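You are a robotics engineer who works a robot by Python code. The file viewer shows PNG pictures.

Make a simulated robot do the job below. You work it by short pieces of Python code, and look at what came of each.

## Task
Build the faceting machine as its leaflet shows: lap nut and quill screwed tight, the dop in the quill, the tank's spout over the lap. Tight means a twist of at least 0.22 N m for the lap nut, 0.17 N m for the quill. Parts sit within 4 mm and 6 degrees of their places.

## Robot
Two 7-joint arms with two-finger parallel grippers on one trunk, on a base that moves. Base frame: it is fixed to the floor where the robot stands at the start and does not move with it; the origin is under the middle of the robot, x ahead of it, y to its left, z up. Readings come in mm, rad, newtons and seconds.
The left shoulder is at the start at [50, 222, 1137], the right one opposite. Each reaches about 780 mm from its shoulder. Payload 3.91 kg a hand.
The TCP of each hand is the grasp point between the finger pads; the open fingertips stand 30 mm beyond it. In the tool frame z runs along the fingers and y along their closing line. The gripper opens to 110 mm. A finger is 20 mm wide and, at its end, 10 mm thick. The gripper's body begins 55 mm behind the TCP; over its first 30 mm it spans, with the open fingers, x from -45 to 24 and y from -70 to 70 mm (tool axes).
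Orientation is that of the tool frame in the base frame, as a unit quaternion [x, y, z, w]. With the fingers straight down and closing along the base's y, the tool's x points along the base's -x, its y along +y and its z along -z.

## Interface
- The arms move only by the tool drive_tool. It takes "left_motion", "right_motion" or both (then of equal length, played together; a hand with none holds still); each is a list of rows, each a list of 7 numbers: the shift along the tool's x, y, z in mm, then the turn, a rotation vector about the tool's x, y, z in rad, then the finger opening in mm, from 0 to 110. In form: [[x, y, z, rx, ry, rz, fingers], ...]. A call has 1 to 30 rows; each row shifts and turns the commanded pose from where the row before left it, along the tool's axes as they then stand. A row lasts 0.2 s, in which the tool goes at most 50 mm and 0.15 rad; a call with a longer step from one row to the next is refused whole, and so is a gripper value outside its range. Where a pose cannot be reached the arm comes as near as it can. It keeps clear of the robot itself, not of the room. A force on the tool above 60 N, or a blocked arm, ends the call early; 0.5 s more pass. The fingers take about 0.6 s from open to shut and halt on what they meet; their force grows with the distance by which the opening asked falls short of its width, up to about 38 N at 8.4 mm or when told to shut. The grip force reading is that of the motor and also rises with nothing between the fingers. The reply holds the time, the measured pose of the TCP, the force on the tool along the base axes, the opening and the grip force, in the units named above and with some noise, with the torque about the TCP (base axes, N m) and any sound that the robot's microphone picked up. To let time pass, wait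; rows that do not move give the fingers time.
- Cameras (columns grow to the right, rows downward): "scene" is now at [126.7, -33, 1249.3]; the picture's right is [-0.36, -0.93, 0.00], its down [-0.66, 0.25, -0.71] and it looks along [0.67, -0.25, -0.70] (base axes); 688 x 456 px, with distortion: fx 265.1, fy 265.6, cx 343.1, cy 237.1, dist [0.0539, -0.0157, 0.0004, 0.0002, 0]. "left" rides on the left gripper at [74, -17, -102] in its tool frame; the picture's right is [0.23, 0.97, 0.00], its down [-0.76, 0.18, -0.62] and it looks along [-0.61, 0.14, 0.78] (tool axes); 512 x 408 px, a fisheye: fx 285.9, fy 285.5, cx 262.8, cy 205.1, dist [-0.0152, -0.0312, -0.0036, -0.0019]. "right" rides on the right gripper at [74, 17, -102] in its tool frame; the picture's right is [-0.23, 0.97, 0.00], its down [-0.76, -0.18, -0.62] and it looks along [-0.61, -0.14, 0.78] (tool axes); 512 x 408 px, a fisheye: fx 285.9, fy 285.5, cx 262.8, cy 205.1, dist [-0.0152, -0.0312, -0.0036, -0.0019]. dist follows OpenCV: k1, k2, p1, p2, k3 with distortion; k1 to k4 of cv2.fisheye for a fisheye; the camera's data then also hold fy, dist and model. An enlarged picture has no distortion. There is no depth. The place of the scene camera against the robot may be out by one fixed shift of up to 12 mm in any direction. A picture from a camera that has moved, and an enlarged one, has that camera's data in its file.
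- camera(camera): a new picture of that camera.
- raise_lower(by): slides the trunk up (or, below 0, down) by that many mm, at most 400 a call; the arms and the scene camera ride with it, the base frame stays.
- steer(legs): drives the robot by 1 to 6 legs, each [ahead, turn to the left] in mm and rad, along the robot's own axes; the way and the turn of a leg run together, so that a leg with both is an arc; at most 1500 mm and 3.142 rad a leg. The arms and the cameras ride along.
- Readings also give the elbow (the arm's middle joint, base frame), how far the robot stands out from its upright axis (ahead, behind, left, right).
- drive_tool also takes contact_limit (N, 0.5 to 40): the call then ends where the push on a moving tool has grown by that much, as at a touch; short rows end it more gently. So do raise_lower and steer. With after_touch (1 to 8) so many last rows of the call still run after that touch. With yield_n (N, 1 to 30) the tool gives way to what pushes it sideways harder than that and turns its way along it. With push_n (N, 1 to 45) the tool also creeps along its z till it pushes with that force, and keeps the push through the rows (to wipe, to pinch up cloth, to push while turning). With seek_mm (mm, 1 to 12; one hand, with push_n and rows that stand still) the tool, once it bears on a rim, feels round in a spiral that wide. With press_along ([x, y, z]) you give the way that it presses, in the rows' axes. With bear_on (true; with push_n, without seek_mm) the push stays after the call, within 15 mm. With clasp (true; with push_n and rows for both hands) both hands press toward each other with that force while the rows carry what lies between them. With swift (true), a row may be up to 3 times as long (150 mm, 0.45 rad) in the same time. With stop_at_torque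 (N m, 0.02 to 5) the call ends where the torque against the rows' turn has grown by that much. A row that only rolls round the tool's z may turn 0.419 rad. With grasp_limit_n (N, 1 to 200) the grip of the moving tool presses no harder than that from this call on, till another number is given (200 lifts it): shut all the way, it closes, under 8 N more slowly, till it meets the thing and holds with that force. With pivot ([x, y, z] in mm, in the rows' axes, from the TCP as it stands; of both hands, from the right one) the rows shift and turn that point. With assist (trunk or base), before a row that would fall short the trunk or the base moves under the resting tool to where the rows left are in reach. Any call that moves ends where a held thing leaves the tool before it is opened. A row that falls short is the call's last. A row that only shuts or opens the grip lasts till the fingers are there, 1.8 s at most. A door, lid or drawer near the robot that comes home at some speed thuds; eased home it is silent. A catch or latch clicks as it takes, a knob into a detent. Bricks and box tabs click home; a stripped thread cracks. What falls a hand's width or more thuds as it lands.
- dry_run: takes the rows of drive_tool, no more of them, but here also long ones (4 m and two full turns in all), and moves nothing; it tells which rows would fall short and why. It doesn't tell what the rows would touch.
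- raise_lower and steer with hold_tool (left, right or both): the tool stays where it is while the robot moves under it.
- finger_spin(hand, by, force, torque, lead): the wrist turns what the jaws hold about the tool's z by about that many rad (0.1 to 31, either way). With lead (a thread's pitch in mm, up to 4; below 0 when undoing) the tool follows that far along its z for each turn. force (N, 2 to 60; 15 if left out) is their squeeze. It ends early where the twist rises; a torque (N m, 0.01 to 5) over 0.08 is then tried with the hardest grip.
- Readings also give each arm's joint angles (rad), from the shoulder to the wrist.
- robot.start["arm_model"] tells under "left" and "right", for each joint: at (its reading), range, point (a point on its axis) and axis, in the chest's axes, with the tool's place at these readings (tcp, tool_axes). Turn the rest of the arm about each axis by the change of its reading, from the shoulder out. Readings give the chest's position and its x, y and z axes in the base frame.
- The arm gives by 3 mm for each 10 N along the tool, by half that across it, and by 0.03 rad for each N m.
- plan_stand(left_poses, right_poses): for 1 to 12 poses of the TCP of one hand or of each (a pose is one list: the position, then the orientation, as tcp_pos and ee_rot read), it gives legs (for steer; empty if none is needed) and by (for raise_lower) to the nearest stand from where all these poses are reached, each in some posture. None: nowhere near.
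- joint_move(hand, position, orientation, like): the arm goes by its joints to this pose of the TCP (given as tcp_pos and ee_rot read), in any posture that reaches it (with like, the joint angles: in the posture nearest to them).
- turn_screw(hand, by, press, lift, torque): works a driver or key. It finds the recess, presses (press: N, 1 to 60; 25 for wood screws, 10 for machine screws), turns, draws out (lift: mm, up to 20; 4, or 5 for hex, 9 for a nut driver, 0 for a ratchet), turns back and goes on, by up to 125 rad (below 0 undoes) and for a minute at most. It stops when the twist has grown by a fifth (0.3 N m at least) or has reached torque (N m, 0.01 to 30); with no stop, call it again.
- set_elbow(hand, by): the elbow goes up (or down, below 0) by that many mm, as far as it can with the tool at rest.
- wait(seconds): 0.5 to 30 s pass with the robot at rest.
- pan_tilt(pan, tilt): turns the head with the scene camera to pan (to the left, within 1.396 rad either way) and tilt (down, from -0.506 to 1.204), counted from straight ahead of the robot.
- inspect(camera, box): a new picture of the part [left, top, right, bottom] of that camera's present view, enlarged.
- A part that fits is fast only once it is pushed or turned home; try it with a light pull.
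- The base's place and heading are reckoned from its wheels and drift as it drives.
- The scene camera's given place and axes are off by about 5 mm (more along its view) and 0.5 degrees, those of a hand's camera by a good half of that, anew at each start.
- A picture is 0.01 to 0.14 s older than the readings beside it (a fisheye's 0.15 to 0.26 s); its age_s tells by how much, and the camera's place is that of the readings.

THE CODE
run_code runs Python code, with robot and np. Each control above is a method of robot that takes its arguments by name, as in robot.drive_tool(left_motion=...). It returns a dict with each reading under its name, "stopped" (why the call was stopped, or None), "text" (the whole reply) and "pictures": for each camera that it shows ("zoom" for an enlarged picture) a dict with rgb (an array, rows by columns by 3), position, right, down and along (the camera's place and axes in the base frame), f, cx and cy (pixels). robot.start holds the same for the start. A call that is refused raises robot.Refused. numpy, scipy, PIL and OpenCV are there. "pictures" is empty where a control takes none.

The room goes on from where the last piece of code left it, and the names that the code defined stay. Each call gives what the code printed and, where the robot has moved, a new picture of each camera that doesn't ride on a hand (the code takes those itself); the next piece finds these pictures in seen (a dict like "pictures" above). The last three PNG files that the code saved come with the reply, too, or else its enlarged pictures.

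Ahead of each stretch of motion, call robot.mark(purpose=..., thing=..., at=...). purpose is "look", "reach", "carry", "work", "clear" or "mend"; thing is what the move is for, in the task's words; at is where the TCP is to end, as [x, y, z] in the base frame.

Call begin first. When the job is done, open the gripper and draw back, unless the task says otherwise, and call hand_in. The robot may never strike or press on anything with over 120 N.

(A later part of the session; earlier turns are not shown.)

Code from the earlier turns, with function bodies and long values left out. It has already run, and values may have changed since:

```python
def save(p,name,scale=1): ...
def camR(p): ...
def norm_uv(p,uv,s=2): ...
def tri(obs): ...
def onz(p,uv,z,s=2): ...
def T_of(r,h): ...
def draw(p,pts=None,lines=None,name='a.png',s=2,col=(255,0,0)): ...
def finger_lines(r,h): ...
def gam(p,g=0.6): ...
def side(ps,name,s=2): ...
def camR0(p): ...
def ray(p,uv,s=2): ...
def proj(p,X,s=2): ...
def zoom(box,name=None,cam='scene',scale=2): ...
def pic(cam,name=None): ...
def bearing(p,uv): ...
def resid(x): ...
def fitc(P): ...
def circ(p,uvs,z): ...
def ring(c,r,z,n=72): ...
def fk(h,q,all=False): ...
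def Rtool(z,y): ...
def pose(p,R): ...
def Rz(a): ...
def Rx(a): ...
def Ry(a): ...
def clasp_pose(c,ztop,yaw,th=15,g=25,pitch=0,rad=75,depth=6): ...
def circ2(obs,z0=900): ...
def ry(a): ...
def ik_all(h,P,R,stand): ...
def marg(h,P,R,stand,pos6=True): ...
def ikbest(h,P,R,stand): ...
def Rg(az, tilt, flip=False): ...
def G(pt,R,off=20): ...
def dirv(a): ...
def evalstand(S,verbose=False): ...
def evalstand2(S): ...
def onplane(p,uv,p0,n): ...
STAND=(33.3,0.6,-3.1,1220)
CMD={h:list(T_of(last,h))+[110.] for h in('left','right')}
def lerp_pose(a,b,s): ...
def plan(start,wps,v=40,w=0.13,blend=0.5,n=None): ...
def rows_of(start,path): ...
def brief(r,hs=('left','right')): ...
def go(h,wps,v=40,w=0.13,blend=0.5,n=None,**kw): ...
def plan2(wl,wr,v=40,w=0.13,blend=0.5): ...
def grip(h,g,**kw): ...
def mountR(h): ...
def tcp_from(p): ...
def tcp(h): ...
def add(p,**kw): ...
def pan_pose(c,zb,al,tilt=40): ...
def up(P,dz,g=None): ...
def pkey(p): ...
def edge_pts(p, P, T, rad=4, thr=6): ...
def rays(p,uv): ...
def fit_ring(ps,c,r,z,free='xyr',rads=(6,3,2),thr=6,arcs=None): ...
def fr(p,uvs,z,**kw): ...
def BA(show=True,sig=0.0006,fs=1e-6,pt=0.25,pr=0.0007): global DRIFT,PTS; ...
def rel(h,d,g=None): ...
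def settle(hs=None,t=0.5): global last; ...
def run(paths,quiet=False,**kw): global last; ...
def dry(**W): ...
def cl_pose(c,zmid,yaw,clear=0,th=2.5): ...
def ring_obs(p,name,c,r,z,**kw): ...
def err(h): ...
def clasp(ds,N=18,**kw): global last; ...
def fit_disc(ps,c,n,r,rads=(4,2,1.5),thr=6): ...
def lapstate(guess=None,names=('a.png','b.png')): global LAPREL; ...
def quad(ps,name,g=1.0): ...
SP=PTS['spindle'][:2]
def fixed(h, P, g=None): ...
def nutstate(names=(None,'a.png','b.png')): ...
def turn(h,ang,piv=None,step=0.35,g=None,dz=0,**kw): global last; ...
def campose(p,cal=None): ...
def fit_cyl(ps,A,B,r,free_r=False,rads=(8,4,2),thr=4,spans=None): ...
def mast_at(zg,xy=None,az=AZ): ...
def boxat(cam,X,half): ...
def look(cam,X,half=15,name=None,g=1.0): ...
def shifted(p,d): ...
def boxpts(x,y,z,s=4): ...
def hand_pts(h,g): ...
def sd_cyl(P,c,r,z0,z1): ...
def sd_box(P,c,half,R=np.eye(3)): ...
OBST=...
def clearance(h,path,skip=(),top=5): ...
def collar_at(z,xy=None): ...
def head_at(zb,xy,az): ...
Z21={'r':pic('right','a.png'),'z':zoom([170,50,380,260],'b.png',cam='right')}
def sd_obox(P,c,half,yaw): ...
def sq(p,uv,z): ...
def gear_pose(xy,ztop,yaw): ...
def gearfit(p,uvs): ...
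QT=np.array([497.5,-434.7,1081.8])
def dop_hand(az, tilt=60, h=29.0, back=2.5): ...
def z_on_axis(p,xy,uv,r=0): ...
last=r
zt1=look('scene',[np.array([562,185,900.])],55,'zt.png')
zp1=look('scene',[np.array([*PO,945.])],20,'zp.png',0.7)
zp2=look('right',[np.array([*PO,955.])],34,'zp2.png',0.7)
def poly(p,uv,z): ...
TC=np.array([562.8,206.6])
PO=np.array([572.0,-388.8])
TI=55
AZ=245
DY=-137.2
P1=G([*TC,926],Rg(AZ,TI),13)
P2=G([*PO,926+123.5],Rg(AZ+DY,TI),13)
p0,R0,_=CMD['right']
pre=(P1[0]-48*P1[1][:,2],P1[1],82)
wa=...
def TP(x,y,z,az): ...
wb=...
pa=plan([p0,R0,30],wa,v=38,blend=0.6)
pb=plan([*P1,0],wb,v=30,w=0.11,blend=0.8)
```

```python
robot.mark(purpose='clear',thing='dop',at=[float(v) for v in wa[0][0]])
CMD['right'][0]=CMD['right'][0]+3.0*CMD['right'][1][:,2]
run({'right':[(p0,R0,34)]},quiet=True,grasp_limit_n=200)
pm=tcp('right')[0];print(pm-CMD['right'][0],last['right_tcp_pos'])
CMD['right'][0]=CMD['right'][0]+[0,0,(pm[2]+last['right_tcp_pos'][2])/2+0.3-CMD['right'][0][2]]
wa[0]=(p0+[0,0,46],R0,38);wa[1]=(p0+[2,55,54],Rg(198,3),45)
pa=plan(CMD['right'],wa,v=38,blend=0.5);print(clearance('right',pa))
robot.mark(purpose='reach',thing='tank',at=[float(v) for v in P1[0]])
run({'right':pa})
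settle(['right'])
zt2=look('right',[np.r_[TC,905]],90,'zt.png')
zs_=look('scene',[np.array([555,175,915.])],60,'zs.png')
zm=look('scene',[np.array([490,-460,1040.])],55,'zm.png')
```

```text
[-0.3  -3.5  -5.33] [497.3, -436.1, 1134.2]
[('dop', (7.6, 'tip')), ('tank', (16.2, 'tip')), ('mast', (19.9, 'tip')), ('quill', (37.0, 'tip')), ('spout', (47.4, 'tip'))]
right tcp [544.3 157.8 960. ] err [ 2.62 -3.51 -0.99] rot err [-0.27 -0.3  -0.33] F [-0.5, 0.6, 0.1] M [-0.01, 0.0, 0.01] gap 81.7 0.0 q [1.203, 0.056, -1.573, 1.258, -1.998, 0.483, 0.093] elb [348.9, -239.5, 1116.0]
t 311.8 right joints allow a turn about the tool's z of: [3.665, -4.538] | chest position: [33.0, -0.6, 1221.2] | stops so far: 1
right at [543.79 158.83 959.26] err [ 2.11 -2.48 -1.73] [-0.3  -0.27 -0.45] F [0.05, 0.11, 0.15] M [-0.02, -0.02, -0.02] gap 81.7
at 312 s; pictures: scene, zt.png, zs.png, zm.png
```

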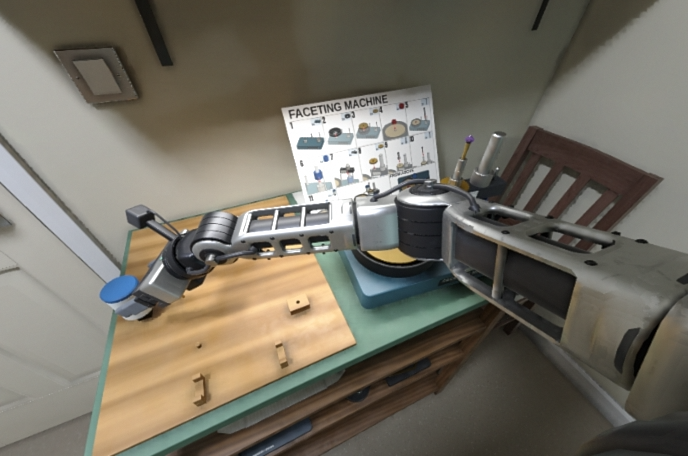

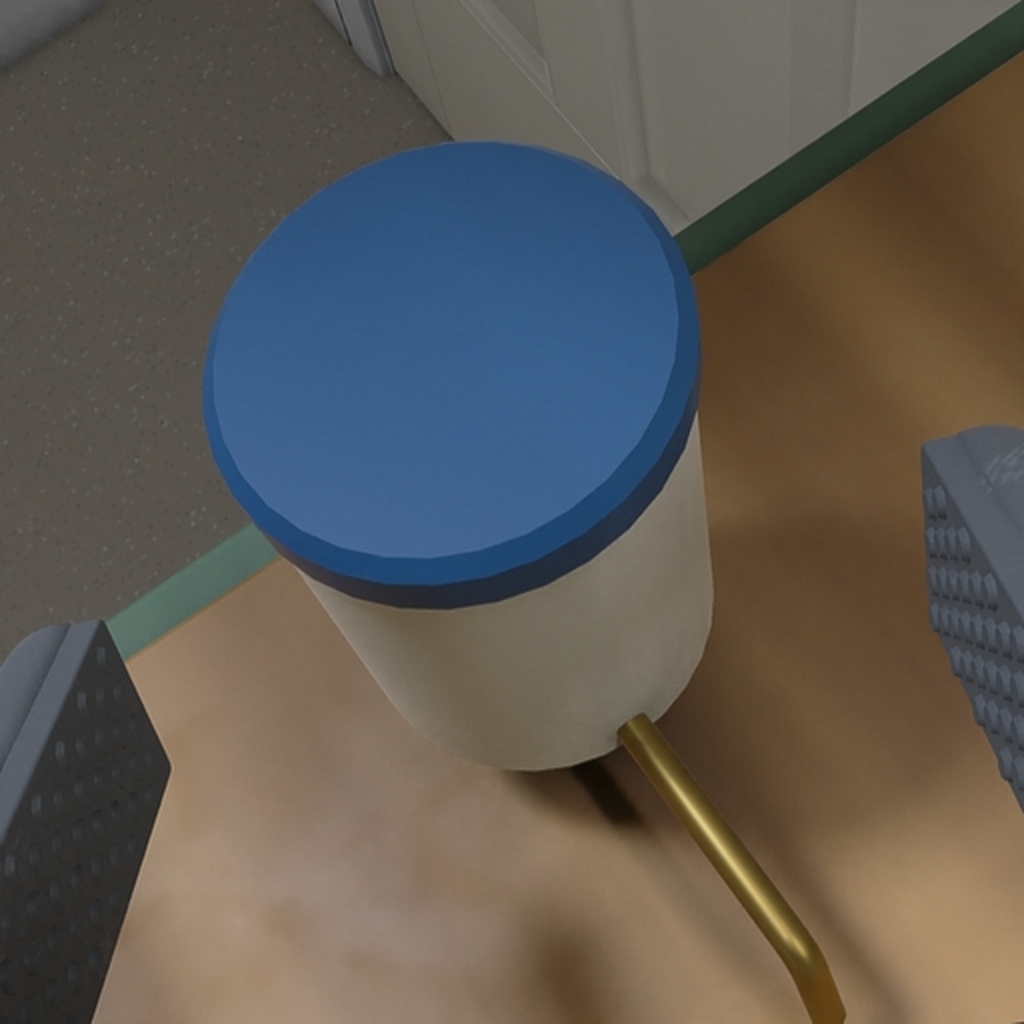

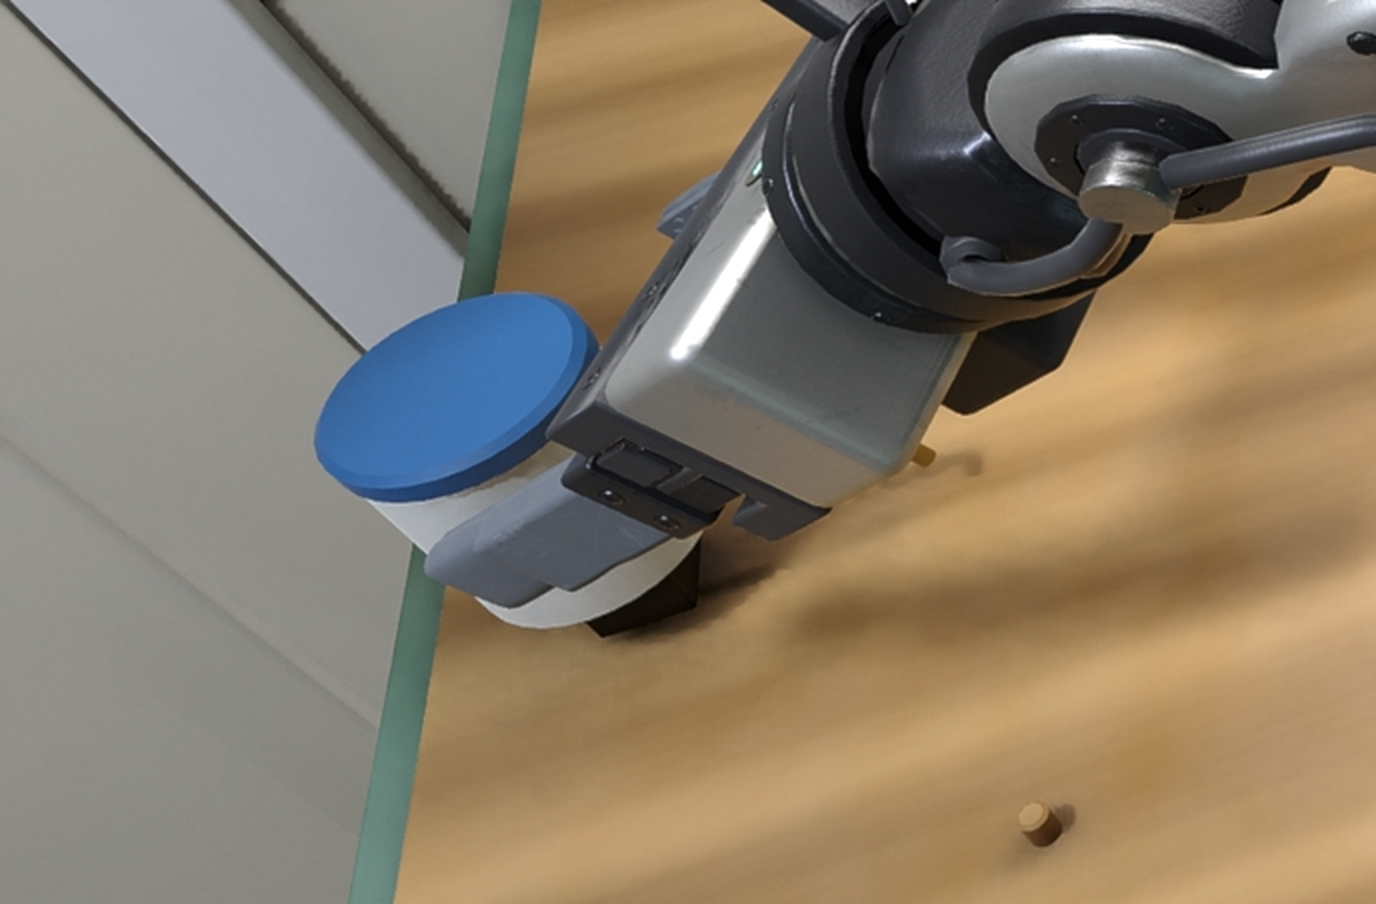

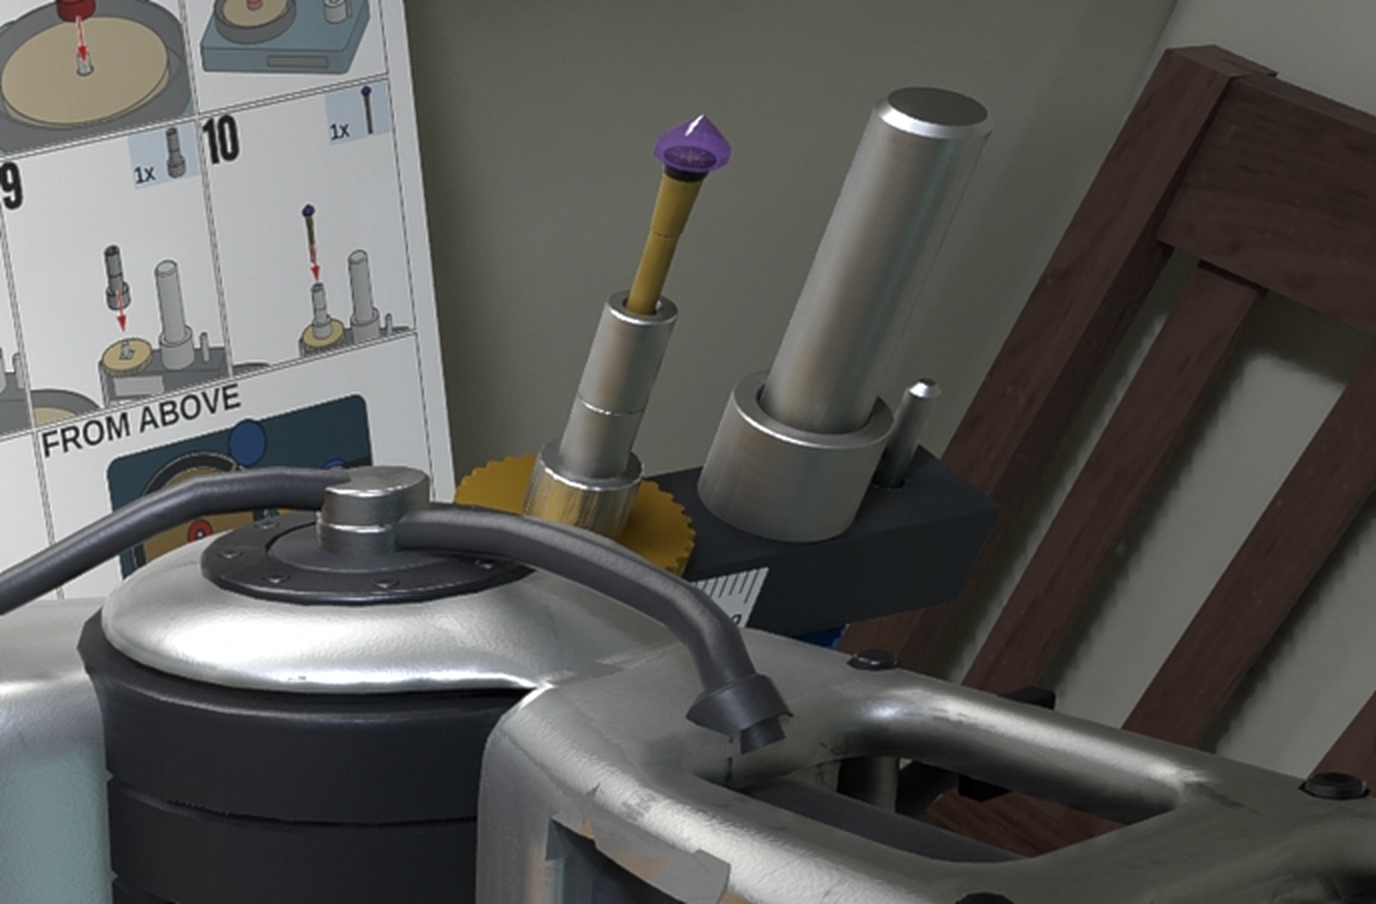

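```python
pt,Rt=tcp_from(zt2)
uvs=[(213,378),(222,434),(246,483),(279,520),(325,546),(378,557),(431,557),(485,548),(536,527),(582,497),(620,460),(650,416),(670,368),(679,320),(674,273),(656,231),(300,215),(240,295)]
for z in (950,951,952): print(z,circ(zt2,uvs[:16],z))
c0,r0,_=circ(zt2,uvs[:16],951)
fl=fit_ring([zt2,zs_,Z21['t']],c0,r0,951,free='xyzr',rads=(4,2,2),thr=3,arcs=[(150,370),(120,300),(140,320)]);print(fl)
fl1=fit_ring([zt2],c0,r0,fl[0][2],free='xyr',rads=(3,2,2),thr=3,arcs=[(150,370)]);print(fl1)
cy=fit_cyl([zt2,zt1,Z21['t']],[*TC,892],[*TC,935],27,free_r=True,rads=(8,4,2));print(cy)
sp=fit_cyl([zt2,zt1,Z21['t']],[562.5,175,888],[562.2,140,886],2.5,free_r=True,rads=(20,8,4,2));print(sp,np.degrees(np.arctan2(*(sp[1]-sp[0])[[1,0]])))
print('spout root',tri([(zt2,(632,727)),(zt1,(720,462)),(Z21['t'],(778,677))]),'bend',tri([(zt2,(803,957)),(zt1,(908,405)),(Z21['t'],(929,638))]),'tip',tri([(zt1,(965,434)),(Z21['t'],(985,666))]))
draw(zt2,lines=[ring(fl1[0],fl1[0][3],fl1[0][2]),ring(fl1[0],cy[2],882),np.array([sp[0],sp[1]])],name='a.png')
```

```text
950 (array([564.5, 208.9]), np.float64(24.95), 0.23)
951 (array([564.31, 208.16]), np.float64(24.75), 0.23)
952 (array([564.11, 207.42]), np.float64(24.54), 0.23)
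(array([564.61, 208.94, 949.66,  24.86]), 0.05, 116)
(array([564.61, 208.96, 949.66,  24.86]), 0.02, 74)
(array([563.54, 207.15, 892.  ]), array([563.39, 206.99, 935.  ]), 25.92, 0.04, 204)
(array([563.03, 174.84, 890.93]), array([562.83, 139.69, 890.86]), 0.52, 0.03, 155) -90.3143898814858
spout root (array([564.34, 182.27, 889.57]), array([0.47, 0.57, 0.57])) bend (array([564.34, 142.86, 888.58]), array([0.58, 0.77, 0.54])) tip (array([560.52, 134.13, 877.5 ]), array([0.13, 0.13]))
at 312 s; pictures: a.png
```

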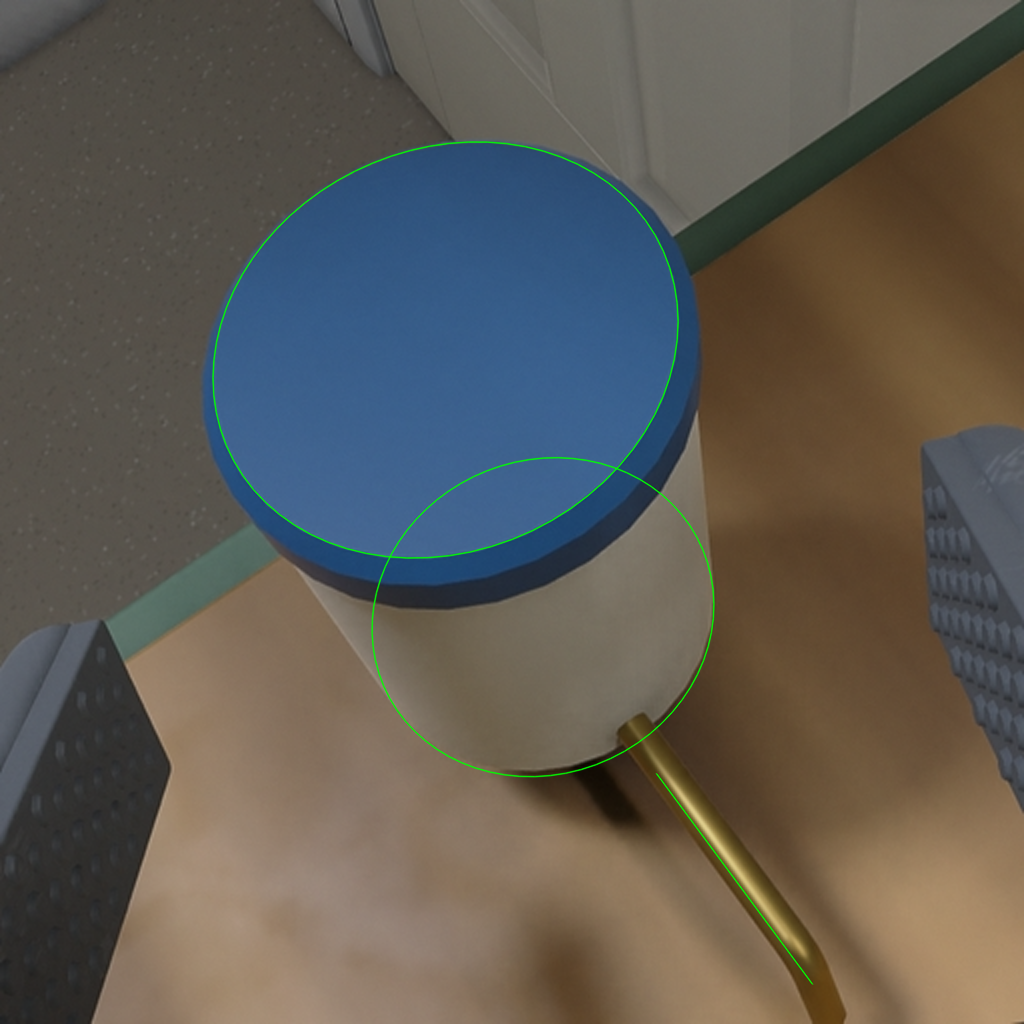

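```python
TC=np.array([564.3,208.2])
P1=G([*TC,921],Rg(AZ,TI),13)
f=fixed('right',P1,66)
go('right',[f],v=10,quiet=True)
settle(['right'])
TBOX=boxat('right',[np.r_[TC+[0,-15],925]],120)
zt3=zoom(TBOX,'zt.png','right');pt,Rt=tcp_from(zt3)
fl=fit_ring([zt3],TC,24.86,949.7,free='xyz',rads=(14,8,3,2),thr=3,arcs=[(0,360)]);print(fl,Rt.T@(np.r_[fl[0][:2],921]-pt))
draw(zt3,lines=[ring(fl[0],fl[0][3],fl[0][2])],name='zt.png')
```

```text
right at [558.72 198.3  928.07] err [ 1.03 -2.73 -2.12] [-0.19 -0.49 -0.13] F [0.02, 0.16, -0.05] M [-0.03, 0.0, -0.02] gap 66.8
(array([563.94, 208.69, 950.57,  24.86]), 0.08, 112) [ 0.83  0.39 13.58]
at 314 s; pictures: scene, zt.png
```

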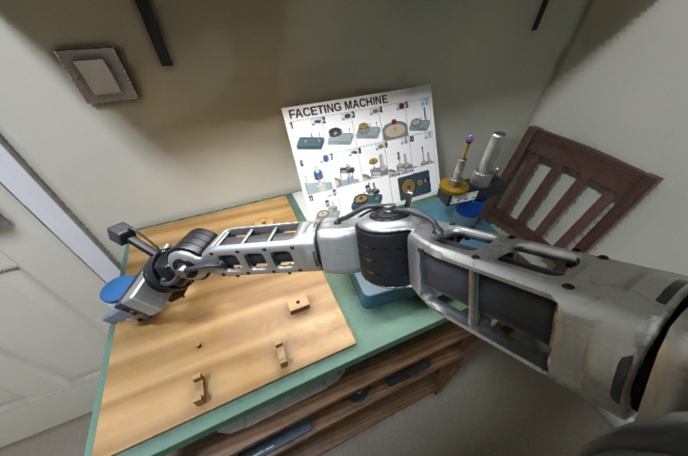

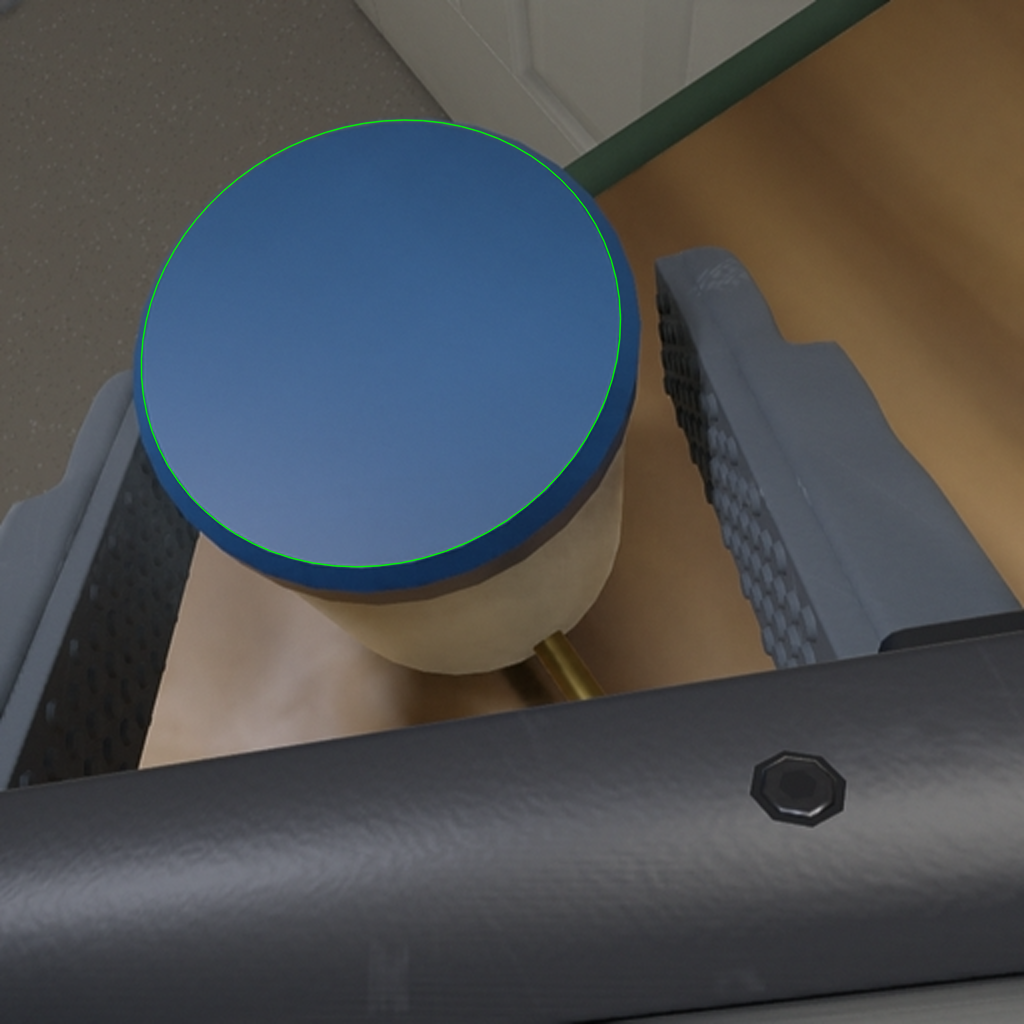

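```python
TB=Rt.T@(np.r_[fl[0][:2],fl[0][2]-90.3]-pt);TR=Rt.T@Rz(269.6)   # foot centre and frame (x along the spout) in the tool
TB[1]-=0.25
grip('right',0,grasp_limit_n=32)
robot.mark(purpose='carry',thing='tank',at=[float(v) for v in G([*PO,1018],Rg(AZ+DY,TI),13)[0]])
p0,R0,_=CMD['right']
run({'right':[(p0+[0,0,s],R0,0) for s in (3,9,17,27,38)]},quiet=True)
settle(['right'])
zt4=zoom(TBOX,'zt.png','right')
zs_=look('scene',[np.array([555,185,915.])],55,'zs.png',0.7)
```

```text
right tcp [559.2 198.4 928.6] err [ 1.51 -2.63 -1.59] rot err [-0.15 -0.19 -0.25] F [-1.0, -0.9, 0.6] M [0.03, 0.01, -0.02] gap 50.8 30.3 q [1.145, -0.14, -1.567, 0.932, -1.775, 0.419, -0.206] elb [339.7, -177.3, 1099.4]
t 315.3 left_mean force: [-0.23, 0.02, 0.06] | right_mean force: [0.07, 0.02, 0.13] | right joints allow a turn about the tool's z of: [3.491, -2.793] | chest position: [33.0, -0.5, 1221.1] | stops so far: 1
right at [559.81 197.22 965.37] err [ 2.13 -3.81 -2.82] [-0.18 -0.13 -0.18] F [-0.01, 0.07, -0.91] M [-0.01, -0.01, -0.02] gap 50.8
at 317 s; pictures: scene, zt.png, zs.png
```

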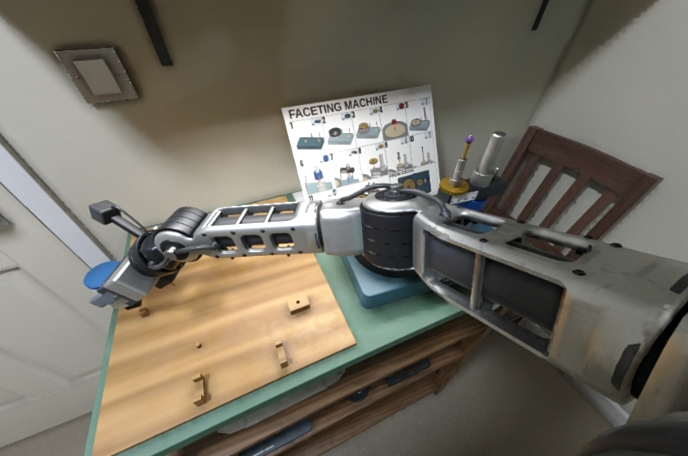

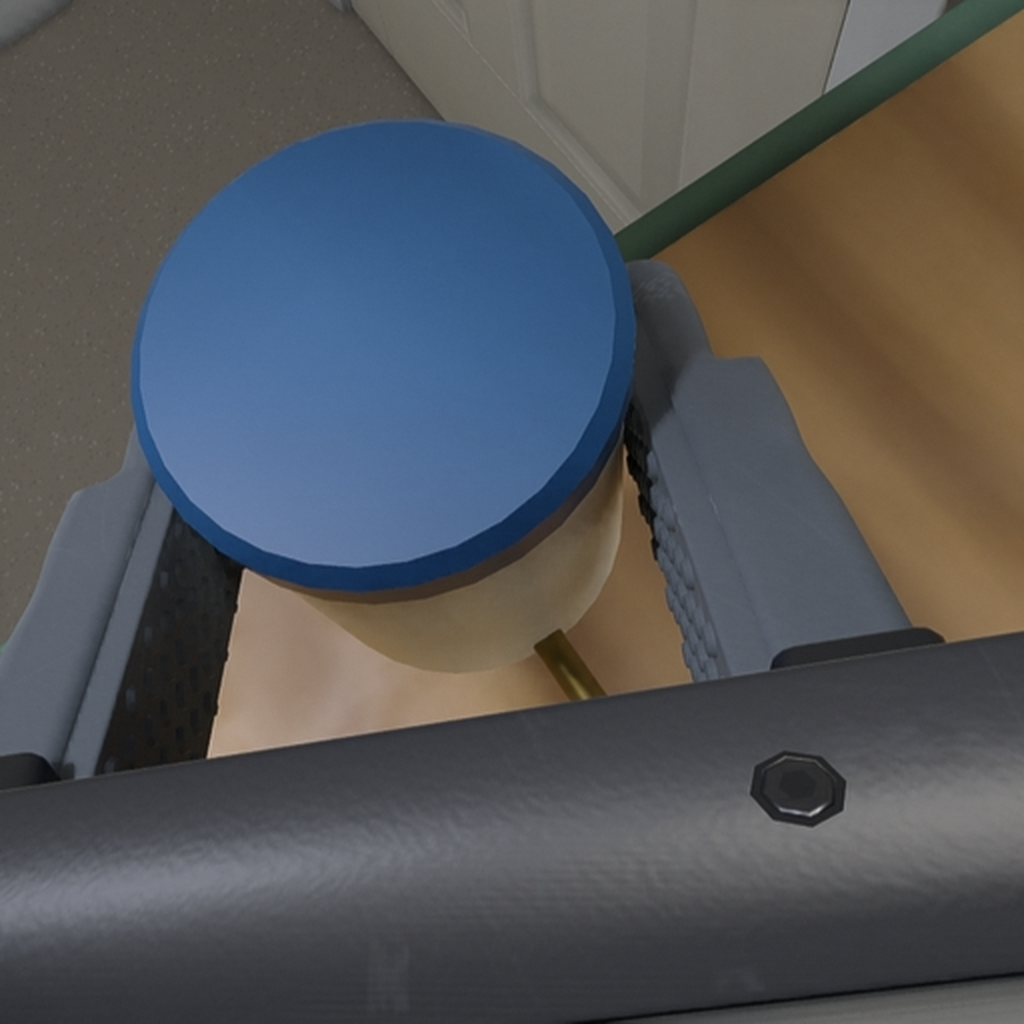

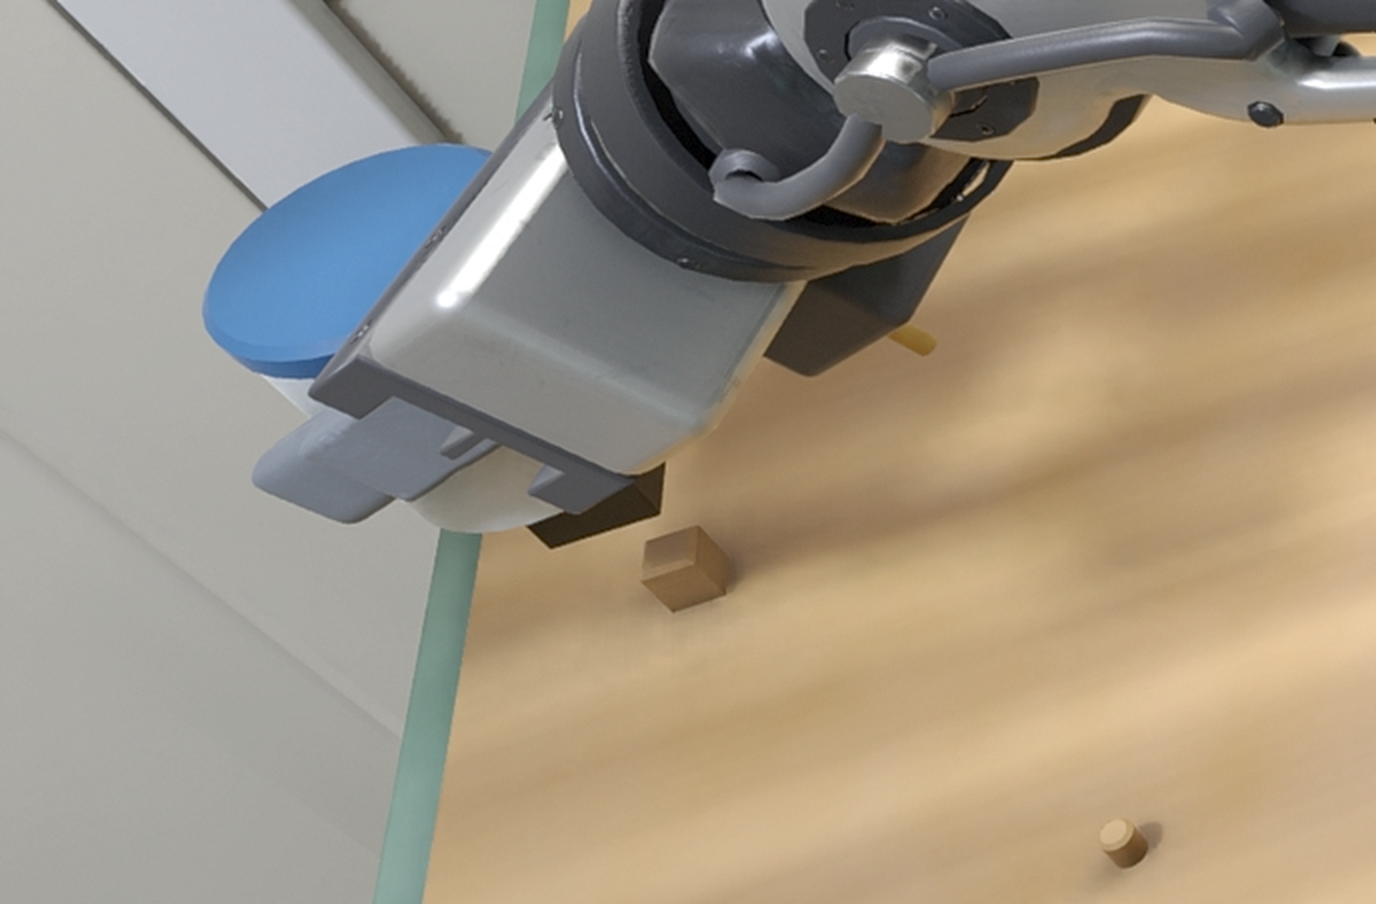

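```python
def tank_pose(x,y,z,yaw):
    R=Rz(yaw)@TR.T;return (np.array([x,y,z])-R@TB,R,0)
HT=tank_pose(PO[0]+0.3,PO[1]+1.5,985.5,132.4)
wb=[tank_pose(574,168,945,259),tank_pose(600,20,987,224),tank_pose(605,-150,1000,184),tank_pose(585,-310,1002,143),tank_pose(PO[0]+1,PO[1]+10,997,132.4),HT]
pb=plan(CMD['right'],wb,v=30,w=0.11,blend=0.8)
print(len(pb),clearance('right',pb,skip=('tank','spout')));print([tuple(np.round(p+R@TB).astype(int).tolist()) for p,R,g in pb])
d_=robot.dry_run(right_motion=rows_of(CMD['right'],pb+[up(HT,-32,0)]))['text'];print(d_)
if 'every row' in d_:
    run({'right':pb})
    settle(['right'])
    zt5=zoom(TBOX,'zt.png','right')
    zs_=look('scene',[np.r_[PO+[-10,10],990]],30,'zs.png',0.7)
    zl=look('left',[np.r_[PO+[-10,10],990]],24,'zl.png',0.7)
```

```text
25 [('gear', (48.5, 'tip')), ('post', (52.4, 'tip')), ('head', (52.4, 'tip')), ('dop', (61.6, 'body')), ('quill', (61.9, 'finger'))]
[(564, 204, 908), (569, 185, 926), (575, 163, 943), (580, 138, 953), (584, 112, 961), (589, 85, 969), (594, 59, 976), (598, 32, 983), (600, 6, 987), (602, -21, 990), (603, -47, 992), (603, -74, 994), (604, -100, 996), (604, -127, 998), (604, -153, 1000), (602, -178, 1000), (599, -202, 1001), (596, -227, 1001), (593, -251, 1001), (590, -275, 1002), (586, -300, 1002), (582, -327, 1000), (577, -355, 997), (574, -378, 990), (572, -387, 985)]
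every row is in reach
right tcp [ 568.1 -378.  1051.8] err [-0.74 -1.79 -1.49] rot err [-0.07 -0.29 -0.25] F [0.1, -0.4, -1.0] M [0.01, 0.01, 0.0] gap 50.8 29.4 q [1.625, 0.674, -1.85, 1.508, -2.37, 1.784, 2.039] elb [303.5, -411.2, 1228.5]
t 322.7 right joints allow a turn about the tool's z of: [1.222, -5.236] | chest position: [33.0, -0.5, 1221.2] | stops so far: 1
right at [ 568.32 -377.74 1052.98] err [-0.52 -1.53 -0.31] [ 0.01 -0.24 -0.19] F [0.15, -0.03, -0.87] M [0.01, 0.03, -0.02] gap 50.8
at 323 s; pictures: scene, zt.png, zs.png, zl.png
```

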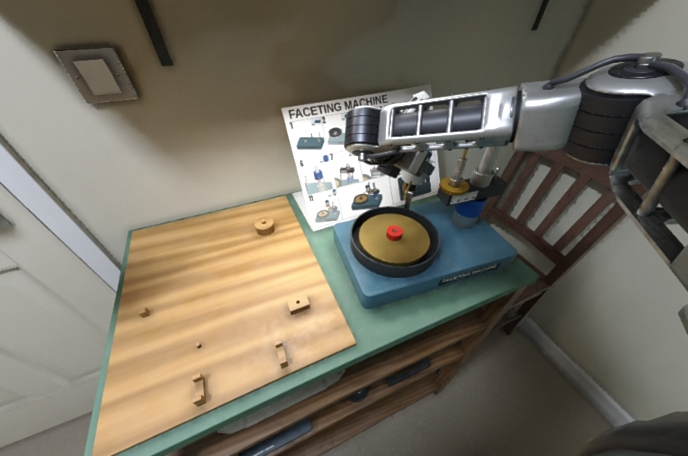

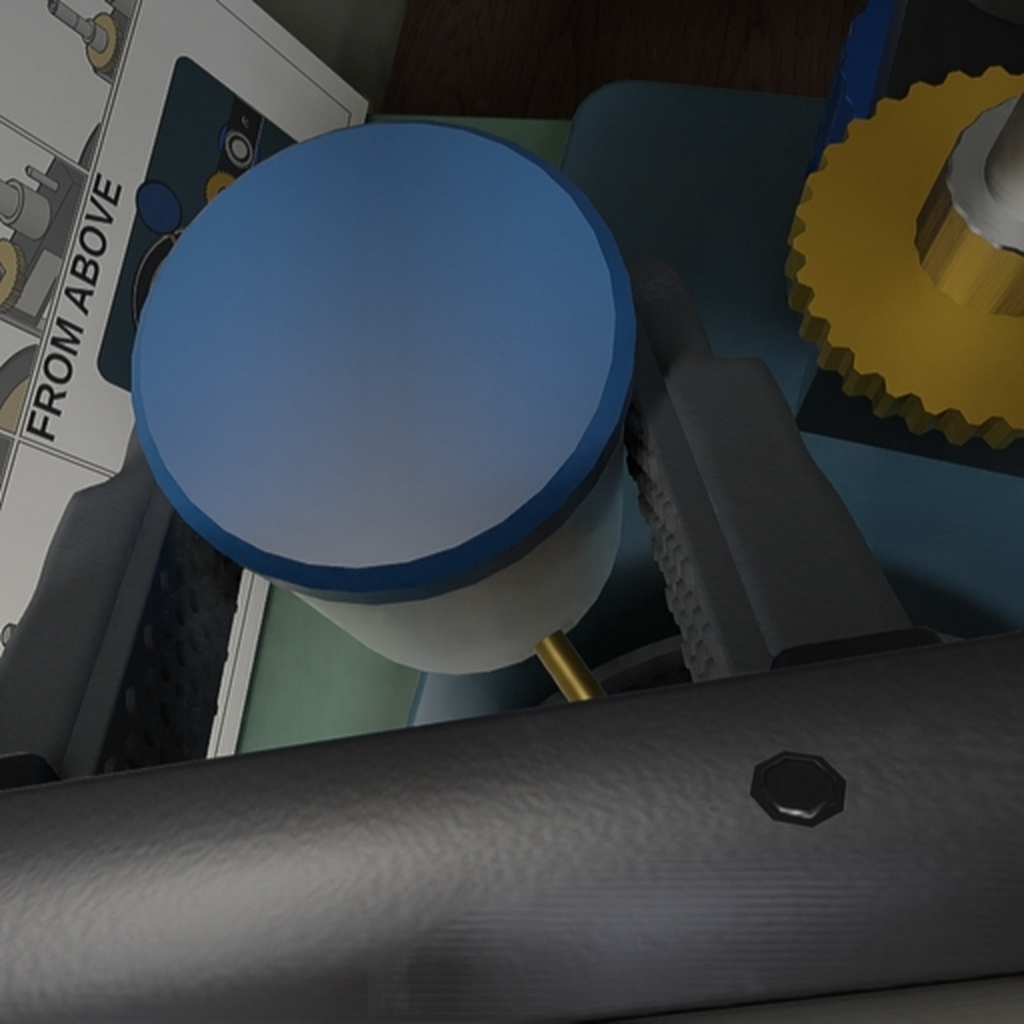

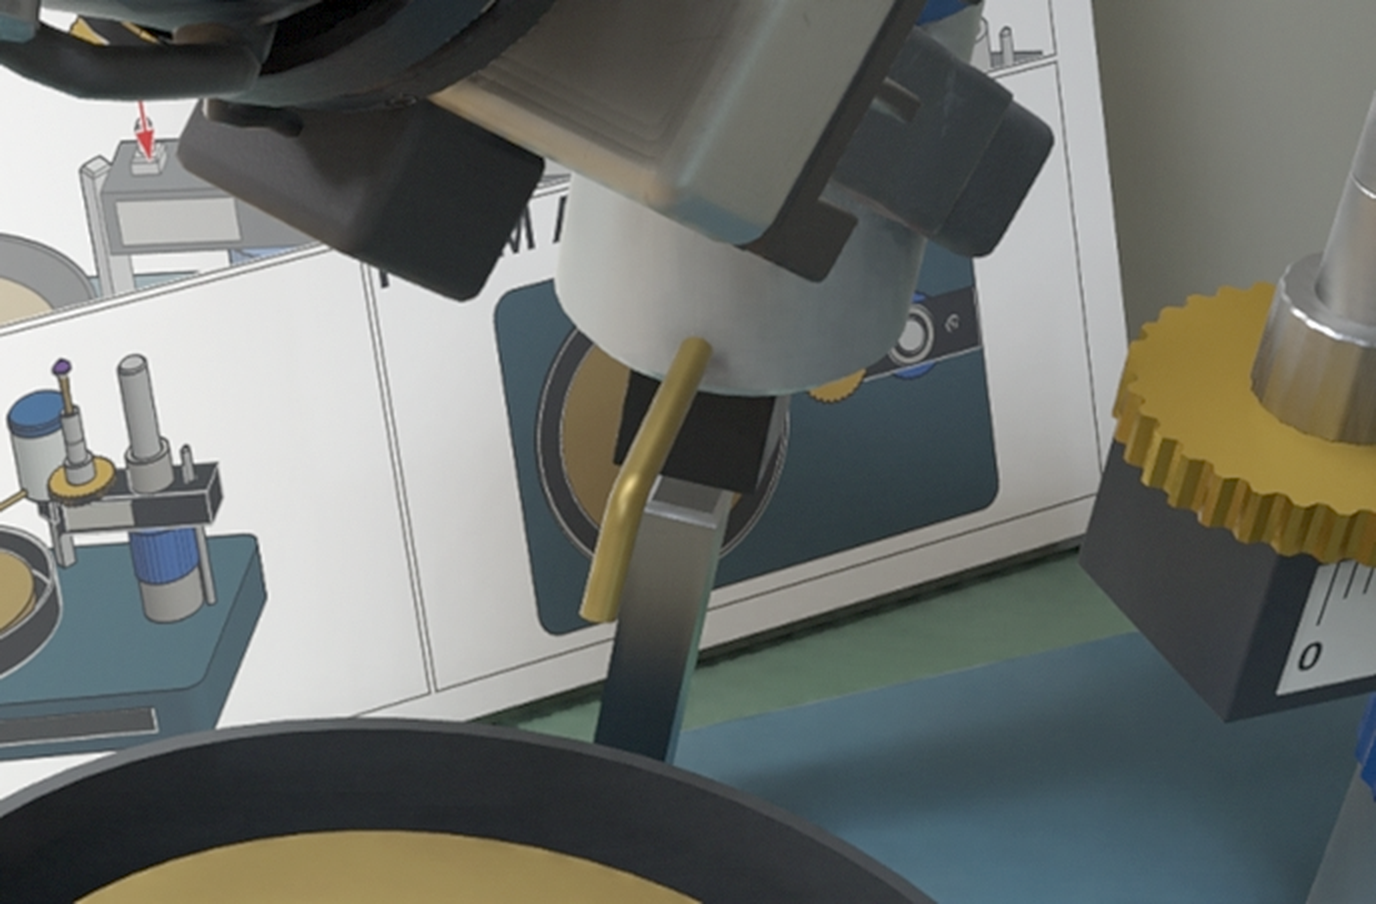

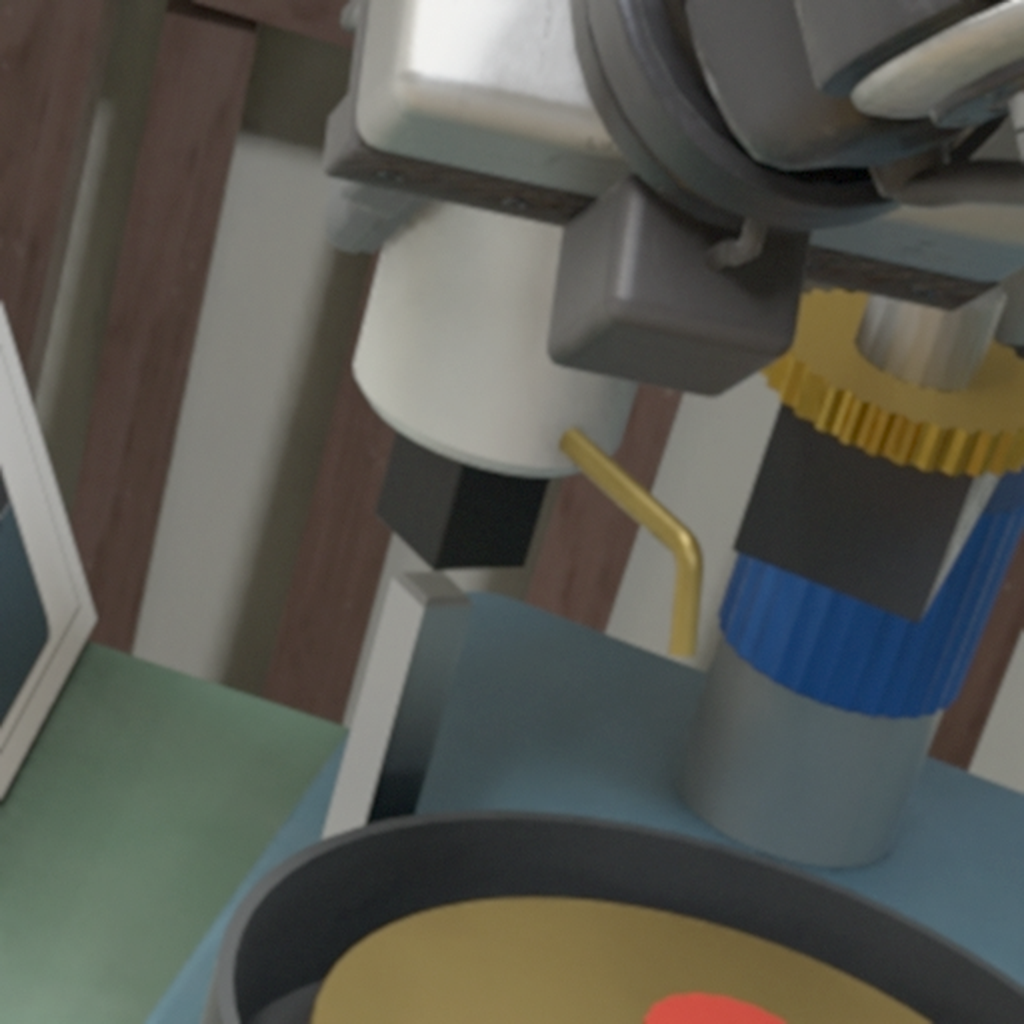

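```python
n_=dirv(132.3)
F1,e1=tri([(zs_,(613,463)),(zl,(436,568))]);F2,e2=tri([(zs_,(753,494)),(zl,(524,567))])
Q1,e3=tri([(zs_,(644,512)),(zl,(426,607))]);Q2,e4=tri([(zs_,(717,529)),(zl,(472,606))])
fc=(F1+F2)/2-n_*np.linalg.norm(F1-F2)/2;qc=(Q1+Q2)/2-n_*6
print(F1,F2,e1,e2,np.linalg.norm(F1-F2),np.degrees(np.arctan2(*(F1-F2)[[1,0]])))
print(Q1,Q2,e3,e4,np.linalg.norm(Q1-Q2),np.degrees(np.arctan2(*(Q1-Q2)[[1,0]])))
print('foot',fc,'post',qc,'offset',qc-fc)
S1,e1=tri([(zs_,(696,347)),(zl,(569,440))]);S2,e2=tri([(zs_,(627,492)),(zl,(684,545))]);print(S1,S2,e1,e2,np.degrees(np.arctan2(*(S2-S1)[[1,0]])),np.degrees(np.arctan2(*(S2-fc)[[1,0]])))
pt,Rt=tcp_from(zt5);print('by hand',pt+Rt@TB)
def sqr(c,h,z): return np.array([np.r_[c[:2],z]+Rz(132.3)@[a*h,b*h,0] for a,b in ((1,1),(1,-1),(-1,-1),(-1,1),(1,1))])
za=look('scene',[np.r_[PO,980]],12);zb=look('left',[np.r_[PO,980]],12)
for z_,nm in ((za,'a.png'),(zb,'b.png')): draw(gam(z_,0.6),lines=[sqr(fc,10.8,fc[2]),sqr(qc,6,qc[2]),sqr(qc,6,945)],name=nm)
print(clearance('right',[(CMD['right'][0]-[0,0,s],CMD['right'][1],64) for s in (0,15,32)]))
```

```text
[ 571.95 -372.93  983.25] [ 556.65 -387.9   982.71] [0.21 0.21] [0.47 0.47] 21.41378078519907 44.38261923505671
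[ 572.14 -380.91  972.05] [ 564.05 -388.93  971.68] [0.02 0.02] [0.09 0.09] 11.3935412132555 44.743769673192006
foot [ 571.5  -388.33  982.98] post [ 572.13 -389.36  971.87] offset [  0.63  -1.03 -11.11]
[ 554.76 -369.67 1014.5 ] [ 528.93 -340.84 1014.39] [0.51 0.51] [0.2 0.2] 131.85077531080083 131.87363817771146
by hand [ 572.03 -388.82  985.2 ]
[('gear', (14.5, 'finger')), ('head', (18.8, 'tip')), ('quill', (30.4, 'finger')), ('post', (31.1, 'tip')), ('stud', (38.9, 'finger'))]
at 323 s; pictures: a.png, b.png
```

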